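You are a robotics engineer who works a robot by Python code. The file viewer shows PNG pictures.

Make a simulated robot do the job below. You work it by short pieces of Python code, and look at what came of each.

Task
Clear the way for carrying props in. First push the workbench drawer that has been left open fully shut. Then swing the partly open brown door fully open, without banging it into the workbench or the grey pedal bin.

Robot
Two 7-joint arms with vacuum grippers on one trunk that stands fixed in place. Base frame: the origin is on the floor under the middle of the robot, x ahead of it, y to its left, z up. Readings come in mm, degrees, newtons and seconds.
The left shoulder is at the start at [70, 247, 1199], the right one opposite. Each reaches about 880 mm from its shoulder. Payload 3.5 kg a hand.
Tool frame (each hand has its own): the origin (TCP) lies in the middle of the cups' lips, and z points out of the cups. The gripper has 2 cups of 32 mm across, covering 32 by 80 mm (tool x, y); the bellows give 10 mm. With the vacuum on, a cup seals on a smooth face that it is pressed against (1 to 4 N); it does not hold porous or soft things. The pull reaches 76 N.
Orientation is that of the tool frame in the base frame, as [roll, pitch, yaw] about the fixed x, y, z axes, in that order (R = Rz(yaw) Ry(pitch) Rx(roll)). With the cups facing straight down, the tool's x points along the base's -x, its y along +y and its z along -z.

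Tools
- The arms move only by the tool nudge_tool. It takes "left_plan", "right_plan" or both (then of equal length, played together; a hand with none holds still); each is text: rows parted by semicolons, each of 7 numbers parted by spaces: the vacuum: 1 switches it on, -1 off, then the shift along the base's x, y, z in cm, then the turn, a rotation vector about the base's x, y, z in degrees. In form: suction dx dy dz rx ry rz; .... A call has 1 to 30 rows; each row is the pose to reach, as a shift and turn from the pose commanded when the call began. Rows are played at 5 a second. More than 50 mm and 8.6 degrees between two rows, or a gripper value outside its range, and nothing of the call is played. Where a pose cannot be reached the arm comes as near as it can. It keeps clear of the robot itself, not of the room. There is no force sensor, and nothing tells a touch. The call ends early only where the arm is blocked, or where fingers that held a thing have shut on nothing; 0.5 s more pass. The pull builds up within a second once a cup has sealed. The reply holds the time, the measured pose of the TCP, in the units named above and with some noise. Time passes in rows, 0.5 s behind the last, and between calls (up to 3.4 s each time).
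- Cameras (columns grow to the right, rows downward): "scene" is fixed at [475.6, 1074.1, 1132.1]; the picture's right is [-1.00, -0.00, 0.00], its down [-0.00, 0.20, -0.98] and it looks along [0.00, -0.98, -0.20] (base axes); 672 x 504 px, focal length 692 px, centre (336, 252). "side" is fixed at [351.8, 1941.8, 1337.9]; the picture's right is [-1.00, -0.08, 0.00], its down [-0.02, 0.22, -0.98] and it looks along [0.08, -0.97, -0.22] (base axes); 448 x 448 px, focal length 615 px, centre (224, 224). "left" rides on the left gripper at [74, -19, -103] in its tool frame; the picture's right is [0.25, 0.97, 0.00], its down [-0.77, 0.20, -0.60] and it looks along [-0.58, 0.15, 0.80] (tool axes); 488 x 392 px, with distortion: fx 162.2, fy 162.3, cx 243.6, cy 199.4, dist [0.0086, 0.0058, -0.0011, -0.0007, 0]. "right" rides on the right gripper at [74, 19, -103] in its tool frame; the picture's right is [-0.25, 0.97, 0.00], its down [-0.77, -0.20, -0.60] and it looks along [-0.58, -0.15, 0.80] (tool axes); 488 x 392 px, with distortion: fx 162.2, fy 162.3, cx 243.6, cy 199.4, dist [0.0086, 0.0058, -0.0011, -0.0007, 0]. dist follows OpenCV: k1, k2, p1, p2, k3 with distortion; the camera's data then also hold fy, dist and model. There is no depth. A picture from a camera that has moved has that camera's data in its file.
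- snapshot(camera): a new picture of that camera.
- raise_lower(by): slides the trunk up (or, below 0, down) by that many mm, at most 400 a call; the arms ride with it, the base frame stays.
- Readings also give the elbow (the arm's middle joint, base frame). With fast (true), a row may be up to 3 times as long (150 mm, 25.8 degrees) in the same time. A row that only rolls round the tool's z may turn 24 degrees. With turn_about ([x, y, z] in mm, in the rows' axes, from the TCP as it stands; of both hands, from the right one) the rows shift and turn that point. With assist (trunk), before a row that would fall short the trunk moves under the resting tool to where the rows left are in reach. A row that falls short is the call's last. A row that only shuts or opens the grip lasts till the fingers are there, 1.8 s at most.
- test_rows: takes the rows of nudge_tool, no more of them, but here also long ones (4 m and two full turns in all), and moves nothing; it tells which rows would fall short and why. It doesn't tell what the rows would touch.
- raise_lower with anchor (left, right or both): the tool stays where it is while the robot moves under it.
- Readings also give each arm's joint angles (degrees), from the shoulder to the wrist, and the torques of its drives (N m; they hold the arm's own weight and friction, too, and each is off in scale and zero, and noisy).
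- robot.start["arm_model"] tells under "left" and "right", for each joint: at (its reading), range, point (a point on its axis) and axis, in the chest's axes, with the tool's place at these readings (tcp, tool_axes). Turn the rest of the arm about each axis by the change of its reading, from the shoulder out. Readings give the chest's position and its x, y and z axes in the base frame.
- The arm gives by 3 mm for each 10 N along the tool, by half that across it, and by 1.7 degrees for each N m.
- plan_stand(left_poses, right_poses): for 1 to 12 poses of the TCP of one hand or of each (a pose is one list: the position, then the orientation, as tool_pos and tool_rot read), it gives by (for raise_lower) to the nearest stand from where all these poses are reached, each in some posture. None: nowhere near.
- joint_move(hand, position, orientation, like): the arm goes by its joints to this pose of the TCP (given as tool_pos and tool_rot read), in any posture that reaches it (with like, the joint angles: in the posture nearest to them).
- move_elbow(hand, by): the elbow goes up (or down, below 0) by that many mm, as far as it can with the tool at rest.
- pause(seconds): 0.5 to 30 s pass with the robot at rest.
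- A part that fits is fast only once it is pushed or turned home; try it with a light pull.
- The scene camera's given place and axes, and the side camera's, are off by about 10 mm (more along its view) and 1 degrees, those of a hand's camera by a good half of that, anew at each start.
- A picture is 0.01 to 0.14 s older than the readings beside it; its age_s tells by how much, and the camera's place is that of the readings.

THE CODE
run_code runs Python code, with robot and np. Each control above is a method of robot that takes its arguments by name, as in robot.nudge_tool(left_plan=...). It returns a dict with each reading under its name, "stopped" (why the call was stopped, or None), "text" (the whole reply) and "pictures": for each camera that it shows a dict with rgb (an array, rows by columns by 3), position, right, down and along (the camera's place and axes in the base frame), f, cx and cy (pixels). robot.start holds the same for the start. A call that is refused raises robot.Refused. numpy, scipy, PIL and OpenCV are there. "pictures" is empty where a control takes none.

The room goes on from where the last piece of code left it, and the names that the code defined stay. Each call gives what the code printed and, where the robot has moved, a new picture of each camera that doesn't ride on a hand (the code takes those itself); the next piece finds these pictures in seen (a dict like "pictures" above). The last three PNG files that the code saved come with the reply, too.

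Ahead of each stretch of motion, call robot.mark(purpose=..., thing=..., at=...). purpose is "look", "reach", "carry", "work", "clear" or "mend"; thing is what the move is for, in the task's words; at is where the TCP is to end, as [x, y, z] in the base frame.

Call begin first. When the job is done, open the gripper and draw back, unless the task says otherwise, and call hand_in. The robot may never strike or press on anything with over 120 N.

Request:
begin()

```text
The code runs in /workdir/runs/start0.
time: 0.0
left_tool_pos: [535.8, -75.9, 1107.7]
left_tool_rot: [-180.0, 0.0, -179.9]
left_joint angles: [137.8, -17.5, 41.7, 75.9, 31.4, -57.5, 14.8]
left_joint torques: [22.35, 10.68, 2.67, -5.28, 0.14, -0.02, -0.03]
left_elbow: [312.5, 122.0, 1429.6]
right_tool_pos: [349.0, -531.9, 1135.9]
right_tool_rot: [179.9, 0.1, 180.0]
right_joint angles: [151.1, 0.7, -65.2, 115.4, -37.4, -44.3, -34.1]
right_joint torques: [10.37, -6.77, -3.56, -4.34, 0.04, -0.05, -0.08]
right_elbow: [254.7, -278.4, 1505.7]
trunk travel left (down, up): [-695.0, 145.0]
chest position: [0.8, 0.3, 1199.1]
chest axes: [[1.0, 0.0, -0.0001], [0.0, 1.0, 0.0002], [0.0001, -0.0002, 1.0]]
at 0 s; pictures: scene, side
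```

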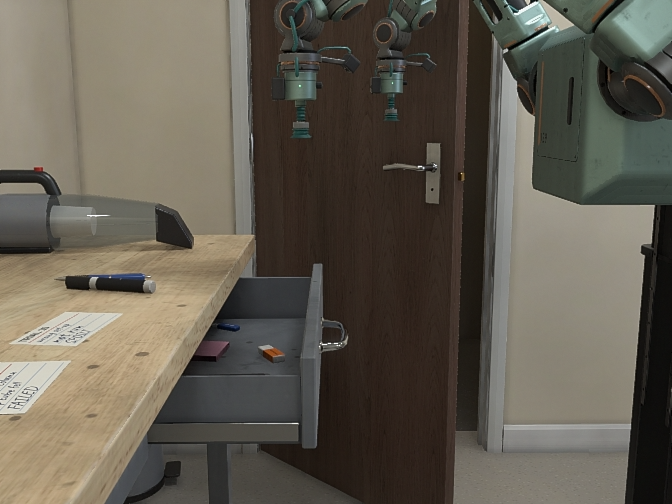

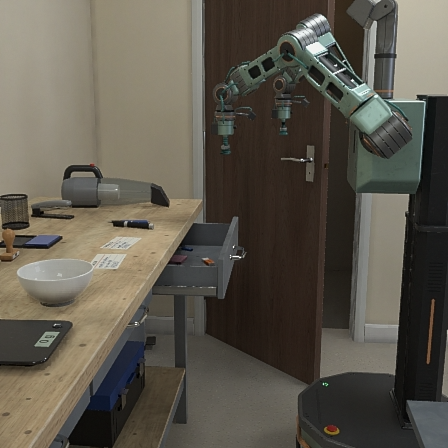

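```python
from PIL import Image
import json
s=robot.start
for k,v in s.items():
    if k not in('pictures','text'): print(k, v)
P={}
for c in ['scene','side','left','right']:
    r=robot.snapshot(camera=c)
    p=r['pictures'][c]; P[c]=p
    print(c,{k:v for k,v in p.items() if k!='rgb'})
def sv(p,name,k=2,box=None):
    im=Image.fromarray(np.array(p['rgb']).astype('uint8'))
    if box: im=im.crop(box)
    im.resize((im.width*k,im.height*k),Image.LANCZOS).save(name)
sv(P['left'],'l.png');sv(P['right'],'r.png');sv(P['scene'],'s.png')
```

```text
stopped None
time 0.0
left_tool_pos [535.8, -75.9, 1107.7]
left_tool_rot [-180.0, 0.0, -179.9]
left_joint angles [137.8, -17.5, 41.7, 75.9, 31.4, -57.5, 14.8]
left_joint torques [22.35, 10.68, 2.67, -5.28, 0.14, -0.02, -0.03]
left_elbow [312.5, 122.0, 1429.6]
right_tool_pos [349.0, -531.9, 1135.9]
right_tool_rot [179.9, 0.1, 180.0]
right_joint angles [151.1, 0.7, -65.2, 115.4, -37.4, -44.3, -34.1]
right_joint torques [10.37, -6.77, -3.56, -4.34, 0.04, -0.05, -0.08]
right_elbow [254.7, -278.4, 1505.7]
trunk travel left (down, up) [-695.0, 145.0]
chest position [0.8, 0.3, 1199.1]
chest axes [[1.0, 0.0, -0.0001], [0.0, 1.0, 0.0002], [0.0001, -0.0002, 1.0]]
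arm_model {'left': {'at': [137.83, -17.49, 41.66, 75.94, 31.41, -57.51, 14.83], 'range': [[-66.0, 170.0], [-23.0, 147.0], [-147.0, 147.0], [2.0, 144.0], [-84.0, 84.0], [-115.0, 115.0], [-172.0, 172.0]], 'point': [[69.8, 174.4, 0.0], [69.8, 247.0, 0.0], [138.5, 214.8, 75.8], [311.6, 120.0, 232.4], [471.8, -60.5, 141.3], [535.2, -77.3, 99.6], [535.2, -77.3, 44.6]], 'axis': [[0.0, -1.0, 0.0002], [-0.7412, 0.0001, 0.6713], [-0.6403, 0.3003, -0.707], [0.6434, 0.7125, -0.28], [0.5191, -0.1373, 0.8436], [-0.2559, -0.9667, 0.0002], [-0.0001, 0.0002, 1.0]], 'slides': [False, False, False, False, False, False, False], 'tcp': [535.2, -77.3, -90.4], 'tool_axes': [[-1.0, 0.0, -0.0001], [0.0, 1.0, -0.0002], [0.0001, -0.0002, -1.0]]}, 'right': {'at': [151.07, 0.72, -65.19, 115.43, -37.36, -44.33, -34.13], 'range': [[-66.0, 170.0], [-23.0, 147.0], [-147.0, 147.0], [2.0, 144.0], [-84.0, 84.0], [-115.0, 115.0], [-172.0, 172.0]], 'point': [[69.8, -174.0, 0.1], [69.8, -246.5, 0.1], [121.7, -247.8, 93.9], [253.9, -279.1, 306.2], [302.8, -500.1, 182.5], [347.7, -530.6, 126.9], [347.7, -530.6, 71.9]], 'axis': [[0.0, -1.0, 0.0002], [0.8753, -0.0001, -0.4836], [0.4836, -0.0124, 0.8752], [0.797, 0.4196, -0.4345], [-0.5921, 0.4009, -0.699], [-0.5612, -0.8277, 0.0007], [-0.0002, -0.0007, -1.0]], 'slides': [False, False, False, False, False, False, False], 'tcp': [347.6, -530.7, -63.1], 'tool_axes': [[-1.0, 0.0002, 0.0001], [0.0002, 1.0, -0.0007], [-0.0002, -0.0007, -1.0]]}}
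scene {'position': array([ 475.6, 1074.1, 1132.1]), 'right': array([-1.    , -0.0012,  0.    ]), 'down': array([-2.000e-04,  2.025e-01, -9.793e-01]), 'along': array([ 0.0012, -0.9793, -0.2025]), 'f': 692.4, 'cx': 336.0, 'cy': 252.0, 'age_s': 0.095}
side {'position': array([ 351.8, 1941.8, 1337.9]), 'right': array([-0.9967, -0.0814,  0.    ]), 'down': array([-0.0176,  0.216 , -0.9762]), 'along': array([ 0.0795, -0.973 , -0.2167]), 'f': 615.4, 'cx': 224.0, 'cy': 224.0, 'age_s': 0.111}
left {'position': array([ 462. ,  -95.9, 1212.5]), 'right': array([-0.253 ,  0.9675,  0.    ]), 'down': array([0.7714, 0.2016, 0.6036]), 'along': array([ 0.584 ,  0.1527, -0.7972]), 'f': 162.2, 'cx': 243.6, 'cy': 199.4, 'fy': 162.3, 'dist': array([ 0.0086,  0.0058, -0.0011, -0.0007,  0.    ]), 'model': 'radial', 'age_s': 0.099}
right {'position': array([ 274.3, -512. , 1238.7]), 'right': array([ 2.533e-01,  9.674e-01, -8.000e-04]), 'down': array([ 0.7707, -0.2013,  0.6046]), 'along': array([ 0.5847, -0.1538, -0.7966]), 'f': 162.2, 'cx': 243.6, 'cy': 199.4, 'fy': 162.3, 'dist': array([ 0.0086,  0.0058, -0.0011, -0.0007,  0.    ]), 'model': 'radial', 'age_s': 0.125}
at 0 s; pictures: l.png, r.png, s.png
```

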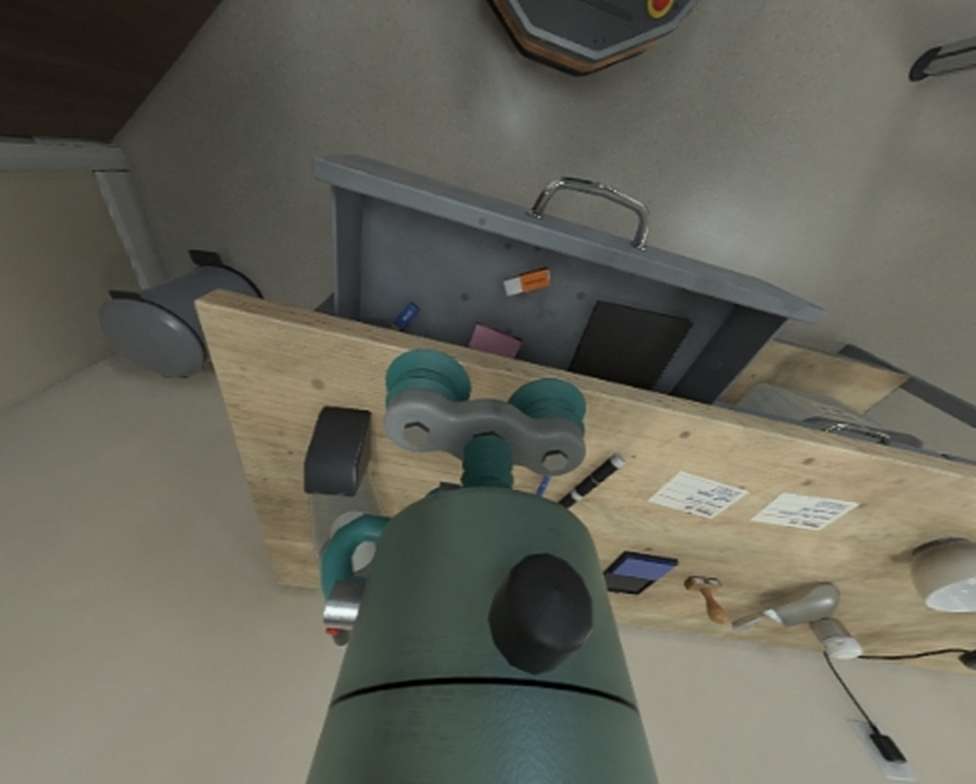

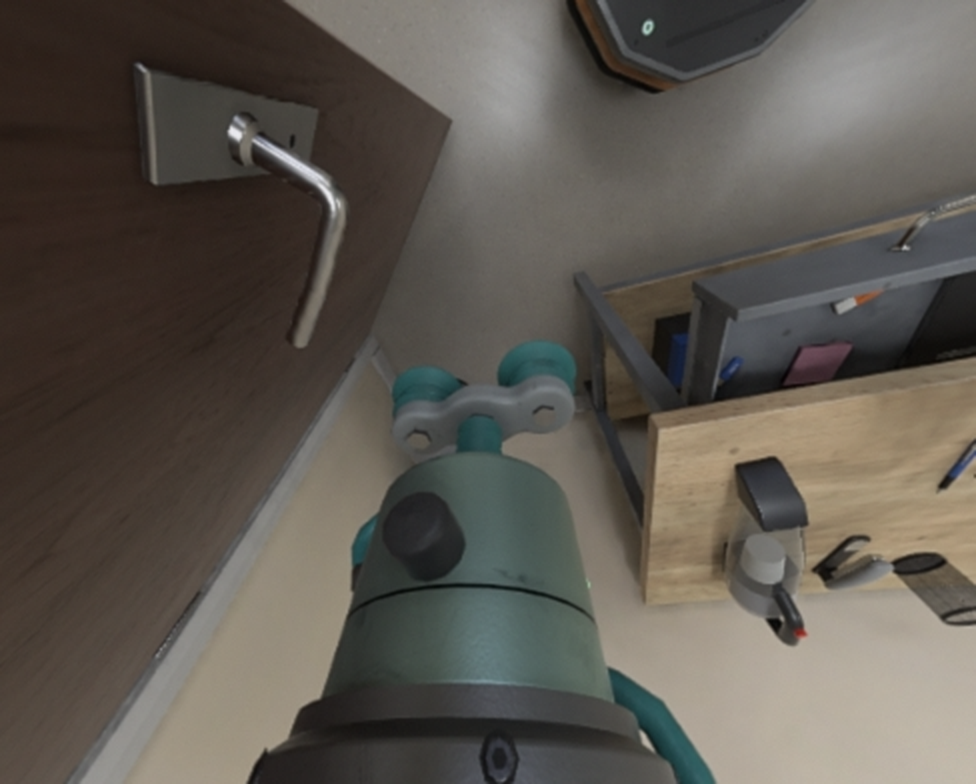

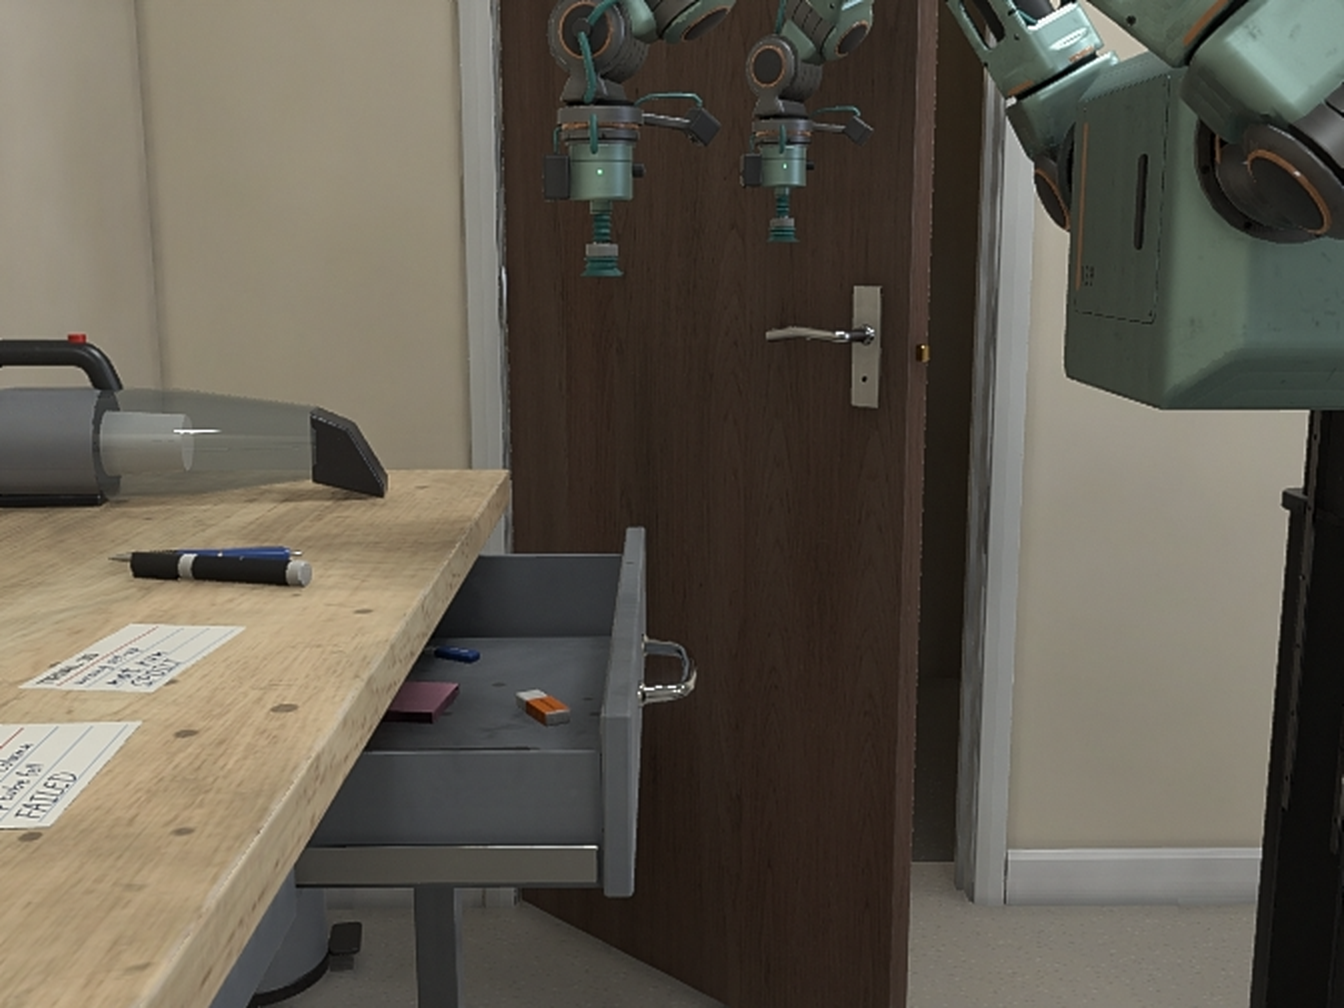

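```python
import cv2
def ray(p,u,v):
    if 'dist' in p:
        K=np.array([[p['f'],0,p['cx']],[0,p['fy'],p['cy']],[0,0,1]])
        x,y=cv2.undistortPoints(np.array([[[u,v]]],float),K,np.array(p['dist'])).ravel()
    else: x,y=(u-p['cx'])/p['f'],(v-p['cy'])/p['f']
    d=x*np.array(p['right'])+y*np.array(p['down'])+np.array(p['along'])
    return np.array(p['position'],float),d/np.linalg.norm(d)
def proj(p,X):
    X=np.array(X,float)-p['position']
    c=np.array([X@p['right'],X@p['down'],X@p['along']])
    if 'dist' in p:
        K=np.array([[p['f'],0,p['cx']],[0,p['fy'],p['cy']],[0,0,1]])
        return cv2.projectPoints(c[None],np.zeros(3),np.zeros(3),K,np.array(p['dist']))[0].ravel()
    return np.array([p['cx']+p['f']*c[0]/c[2],p['cy']+p['f']*c[1]/c[2]])
def tri(*obs):
    A=np.zeros((3,3));b=np.zeros(3);R=[]
    for p,u,v in obs:
        o,d=ray(p,u,v);M=np.eye(3)-np.outer(d,d);A+=M;b+=M@o;R.append((o,M))
    X=np.linalg.solve(A,b)
    return X.round(1),[round(np.linalg.norm(M@(X-o)),1) for o,M in R]
def onp(p,u,v,ax,val):
    o,d=ray(p,u,v);return (o+d*(val-o[ax])/d[ax]).round(1)
sv(P['side'],'s.png',3)
sv(P['left'],'l.png',4,(0,0,260,220))
sv(P['right'],'r.png',4,(0,0,330,300))
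```

```text
at 0 s; pictures: s.png, l.png, r.png
```

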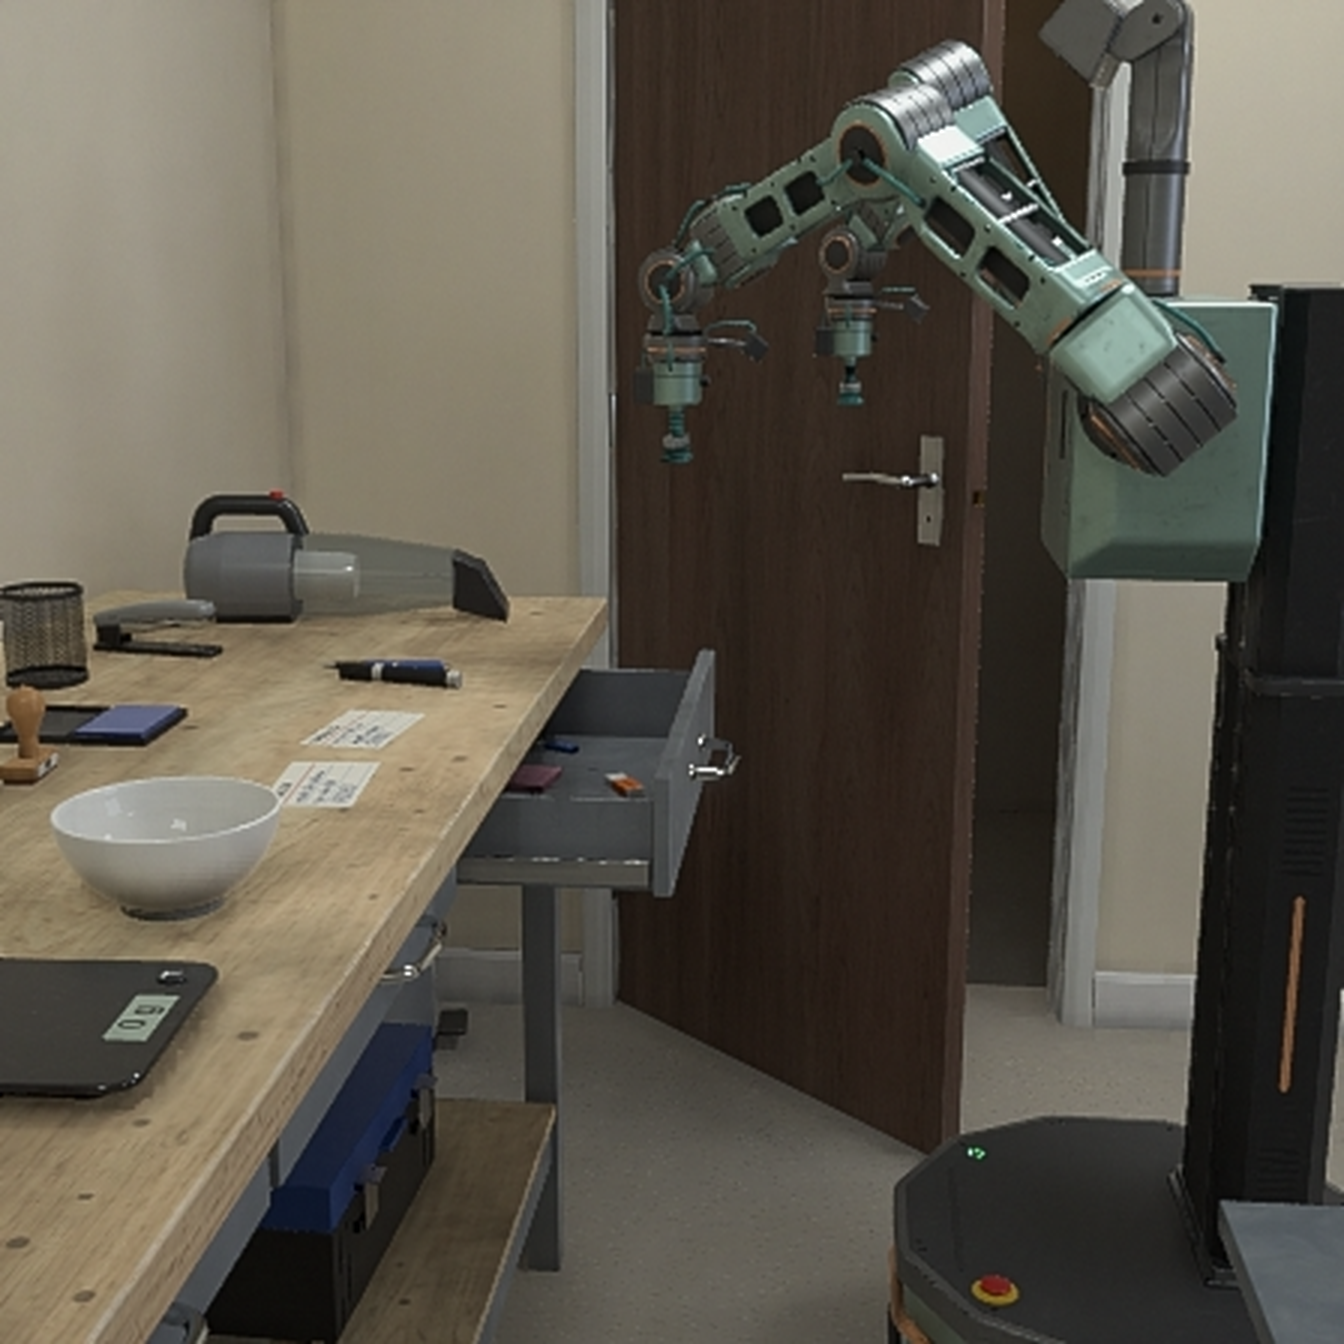

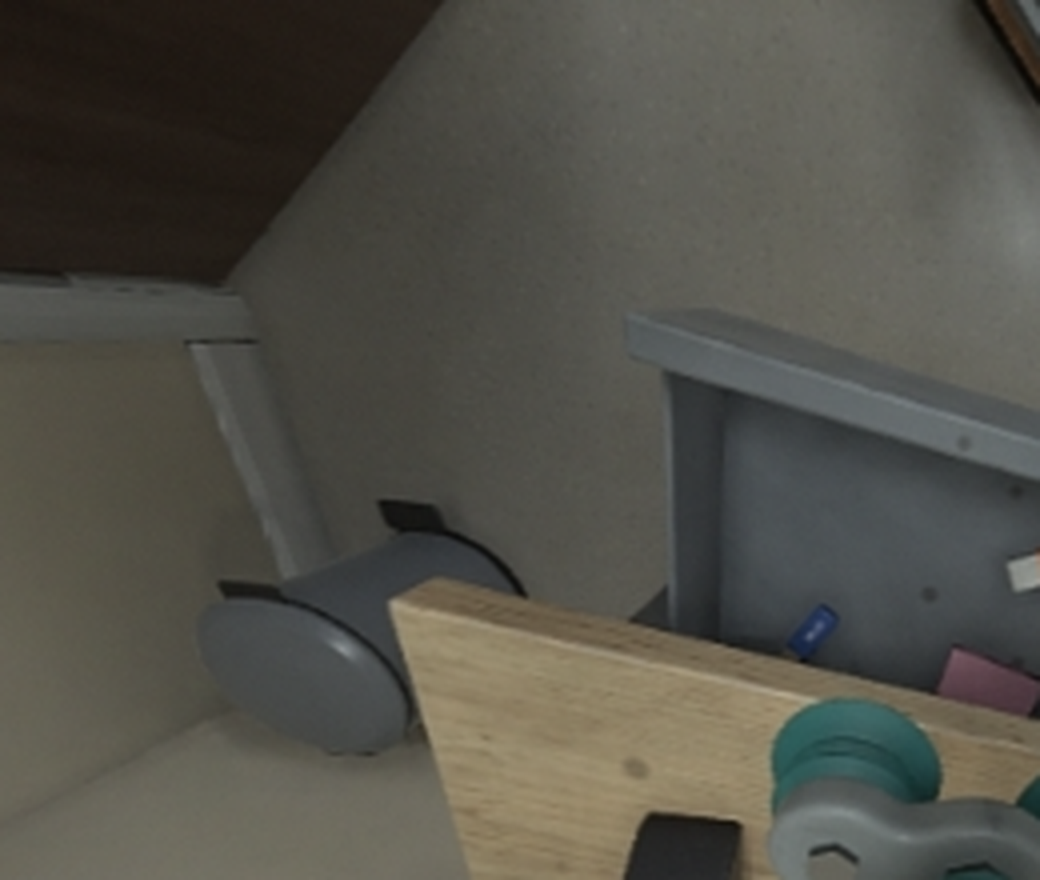

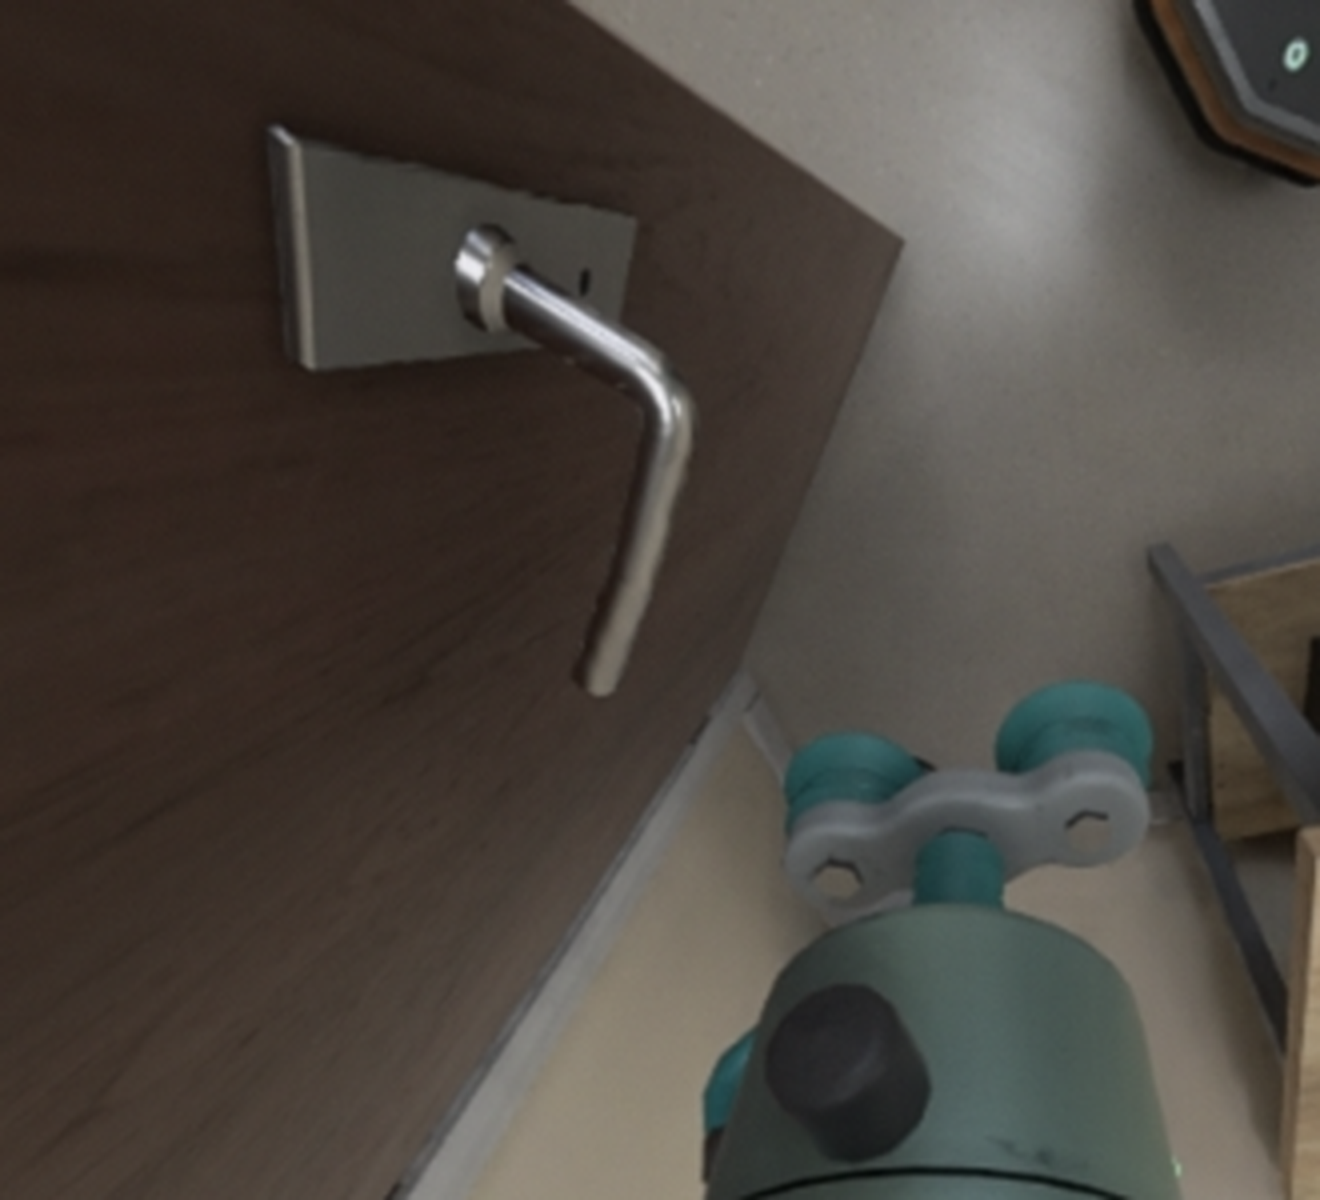

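```python
S,D,L,Rr=P['scene'],P['side'],P['left'],P['right']
pts={
'bench corner':[(S,510/2,470/2),(D,607/3,598/3),(L,390/4,602/4),(Rr,657/2,427/2)],
'drawer top far':[(S,644/2,528/2),(D,714/3,650/3),(L,626/4,316/4),(Rr,737/2,307/2)],
'drawer top near':[(S,634/2,715/2),(D,670/3,781/3),(L,823/2,310/2)],
'door free bot':[(D,942/3,1153/3),(Rr,904/4,241/4)],
'door hinge bot':[(S,520/2,900/2),(D,618/3,1000/3),(L,226/4,285/4),(Rr,740/4,668/4)],
'plate TL':[(S,853/2,286/2),(D,921/3,436/3),(Rr,313/4,368/4)],
'plate TR':[(S,881/2,286/2),(D,943/3,436/3),(Rr,297/4,140/4)],
'plate BR':[(S,878/2,408/2),(D,939/3,546/3),(Rr,637/4,217/4)],
'lever tip':[(S,767/2,335/2),(D,843/3,478/3),(Rr,598/4,688/4)],
'eraser':[(S,543/2,704/2),(D,624/3,782/3),(L,527/2,282/2)],
'usb':[(S,457/2,653/2),(D,561/3,746/3),(L,406/2,317/2),(Rr,730/2,368/2)],
'leg foot':[(D,560/3,1270/3),(Rr,1160/4,548/4)],
}
for k,v in pts.items(): print(k,tri(*v))
print(proj(S,s['left_tool_pos'])*2,proj(S,s['right_tool_pos'])*2,proj(D,s['left_tool_pos'])*3,proj(D,s['right_tool_pos'])*3)
print('pedal',onp(L,380/4,503/4,2,30),onp(L,435/4,505/4,2,30),onp(S,360/2,925/2,2,30),onp(D,467/3,1012/3,2,30))
sv(P['left'],'l.png',4,(240,60,488,260))
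sv(P['right'],'r.png',5,(270,80,488,320))
sv(P['scene'],'s.png',5,(130,220,370,470))
```

```text
bench corner (array([ 639.3, -351.1,  896.2]), [np.float64(23.3), np.float64(30.3), np.float64(12.8), np.float64(6.6)])
drawer top far (array([ 497.7, -249.8,  854.1]), [np.float64(20.5), np.float64(29.4), np.float64(11.2), np.float64(5.9)])
drawer top near (array([497.5, 304. , 858.8]), [np.float64(11.6), np.float64(14.5), np.float64(8.5)])
door free bot (array([ 173.4, -590. ,   53. ]), [np.float64(14.7), np.float64(14.7)])
door hinge bot (array([  721.7, -1116.2,    24.6]), [np.float64(38.5), np.float64(38.2), np.float64(5.7), np.float64(7.5)])
plate TL (array([ 240.8, -652.9, 1074.3]), [np.float64(28.3), np.float64(36.8), np.float64(11.1)])
plate TR (array([ 211.8, -626.4, 1075.4]), [np.float64(27.3), np.float64(37.8), np.float64(12.9)])
plate BR (array([ 211.4, -624.7,  926.1]), [np.float64(26.9), np.float64(34.6), np.float64(10.8)])
lever tip (array([ 344.1, -682.2, 1013.8]), [np.float64(30.1), np.float64(33.0), np.float64(7.5)])
eraser (array([577.1,  -6.7, 761.1]), [np.float64(19.8), np.float64(21.1), np.float64(7.6)])
usb (array([ 672.9, -170.4,  753.2]), [np.float64(20.9), np.float64(25.5), np.float64(10.6), np.float64(7.8)])
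leg foot (array([ 691.8, -276.6,   24.7]), [np.float64(8.9), np.float64(8.9)])
[599.99386256 248.15648902] [785.23360071 214.22648042] [654.56257889 476.84862079] [825.80846078 418.04266592]
pedal [ 981.6 -992.4   30. ] [ 960.7 -905.9   30. ] [ 974.5 -947.3   30. ] [  968.4 -1106.9    30. ]
at 0 s; pictures: l.png, r.png, s.png
```

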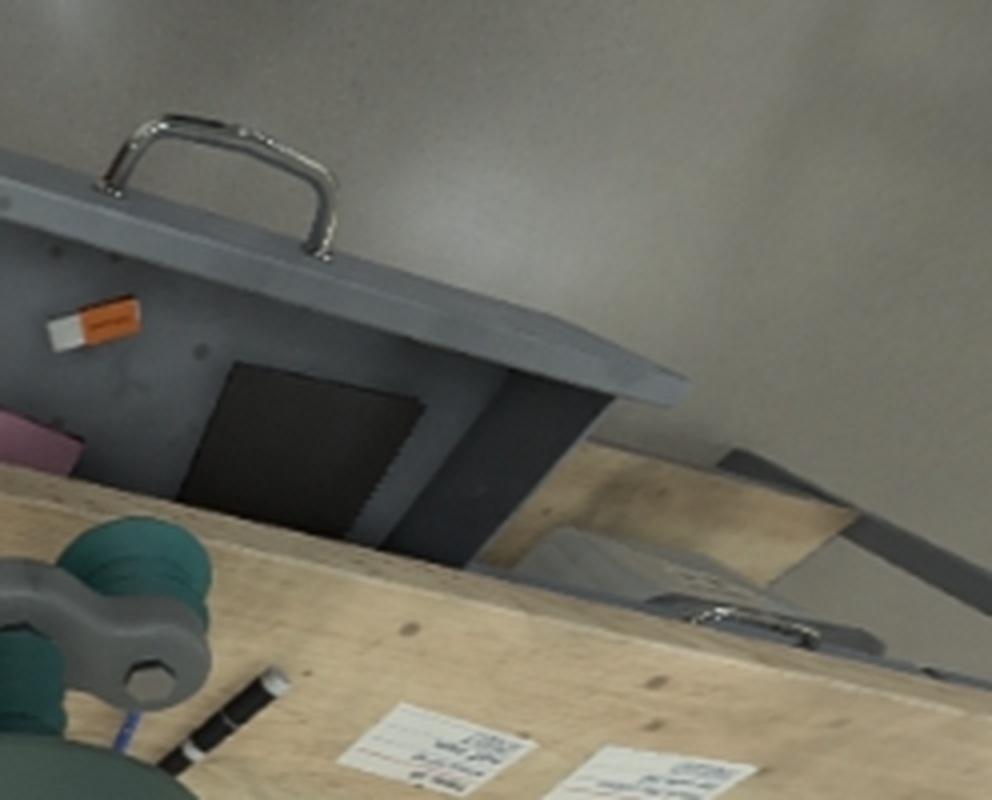

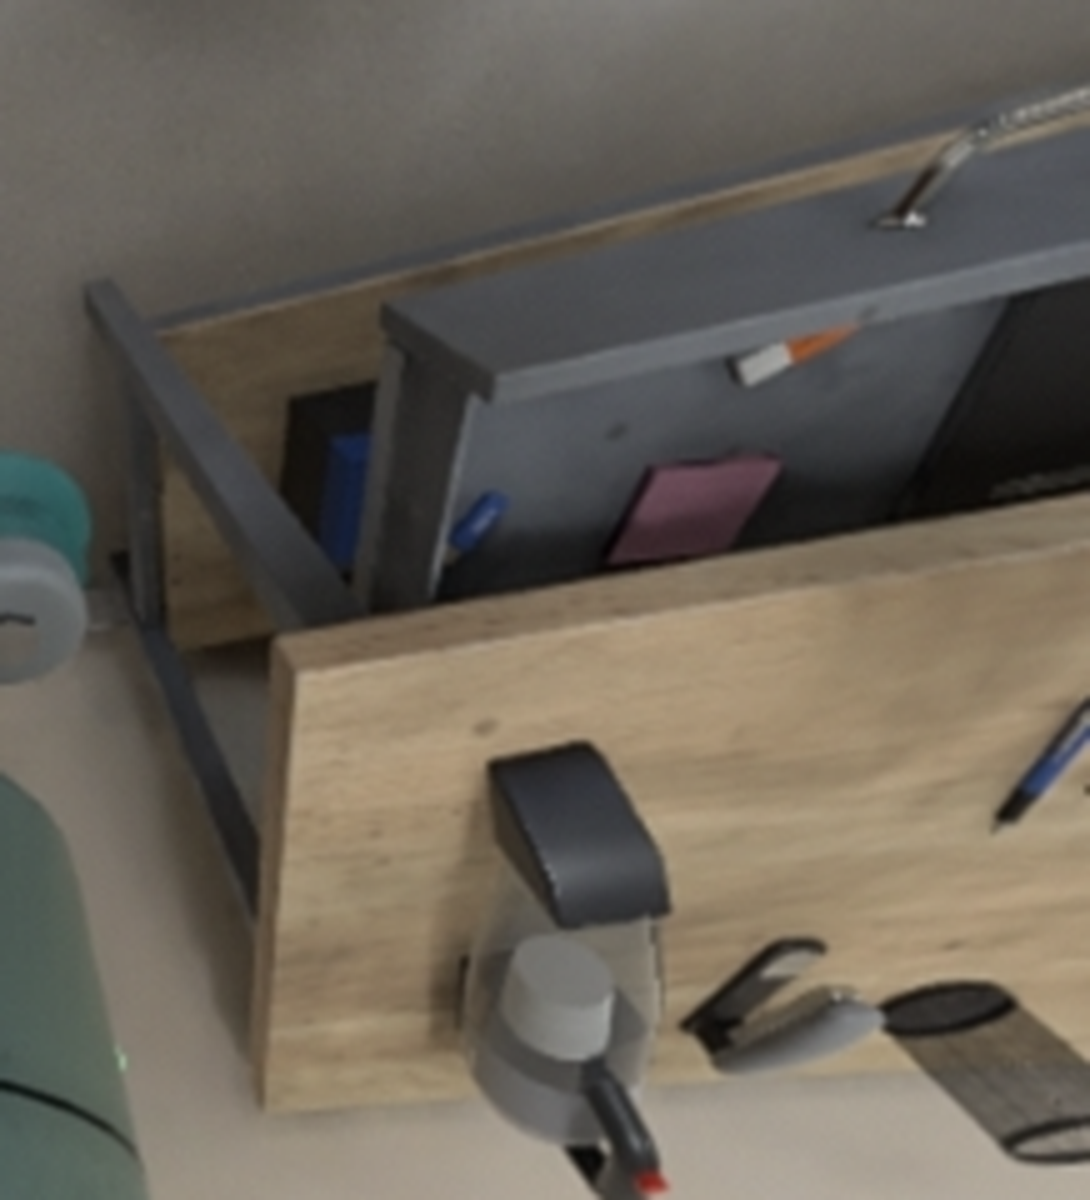

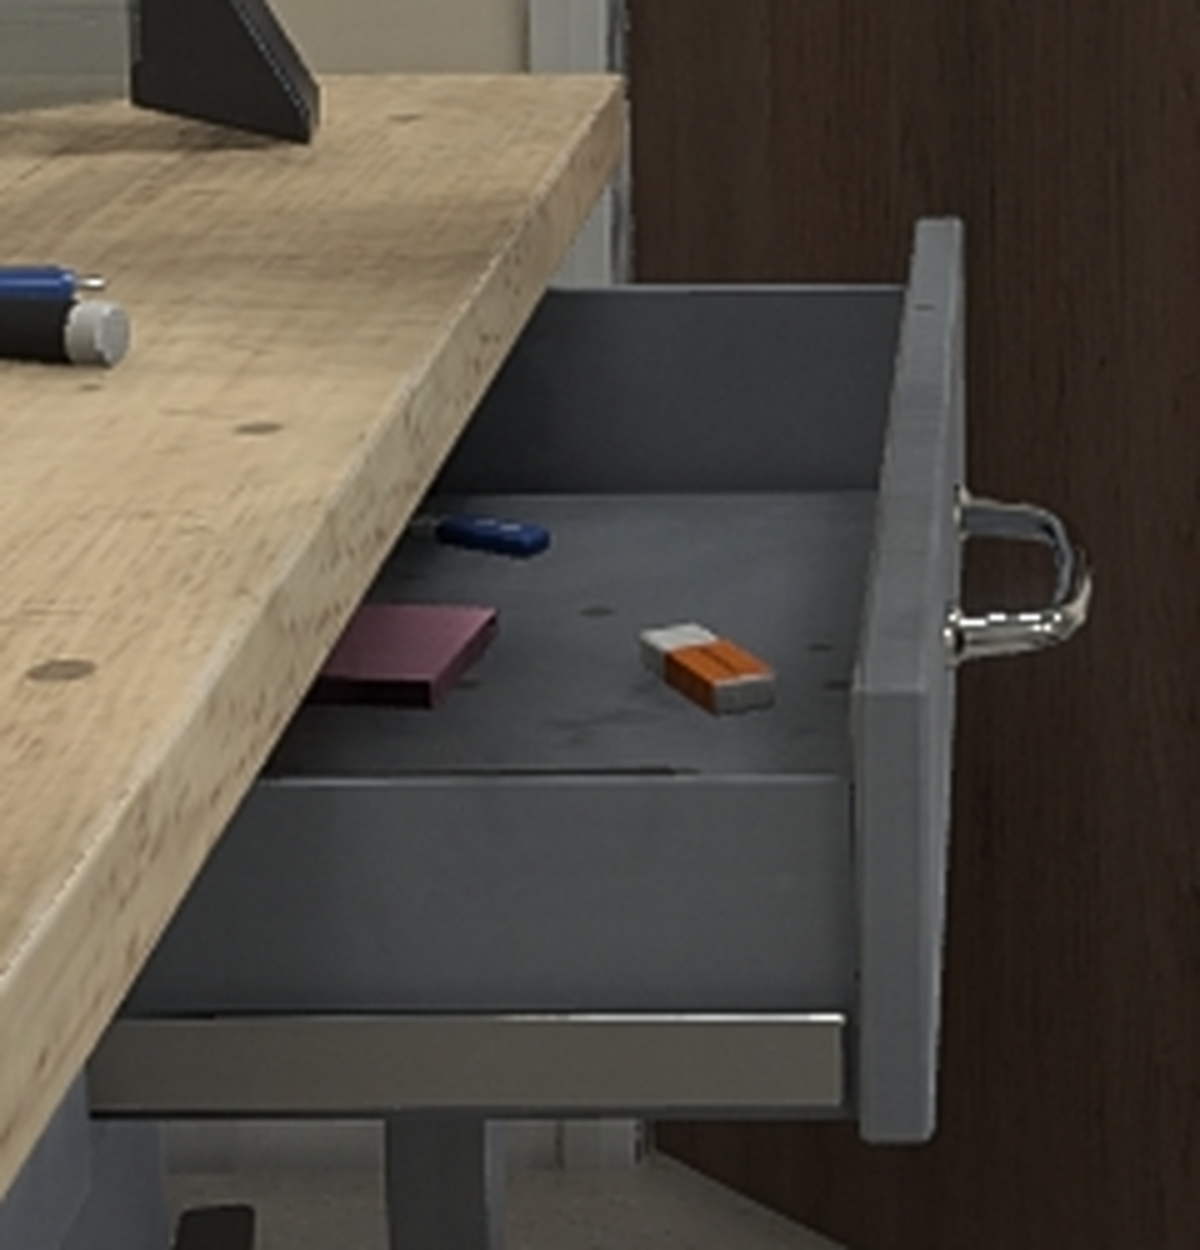

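```python
sv(P['scene'],'s.png',5,(240,0,500,220))
sv(P['side'],'l.png',7,(190,60,350,200))
sv(P['side'],'r.png',5,(130,180,380,448))
```

```text
at 0 s; pictures: s.png, l.png, r.png
```

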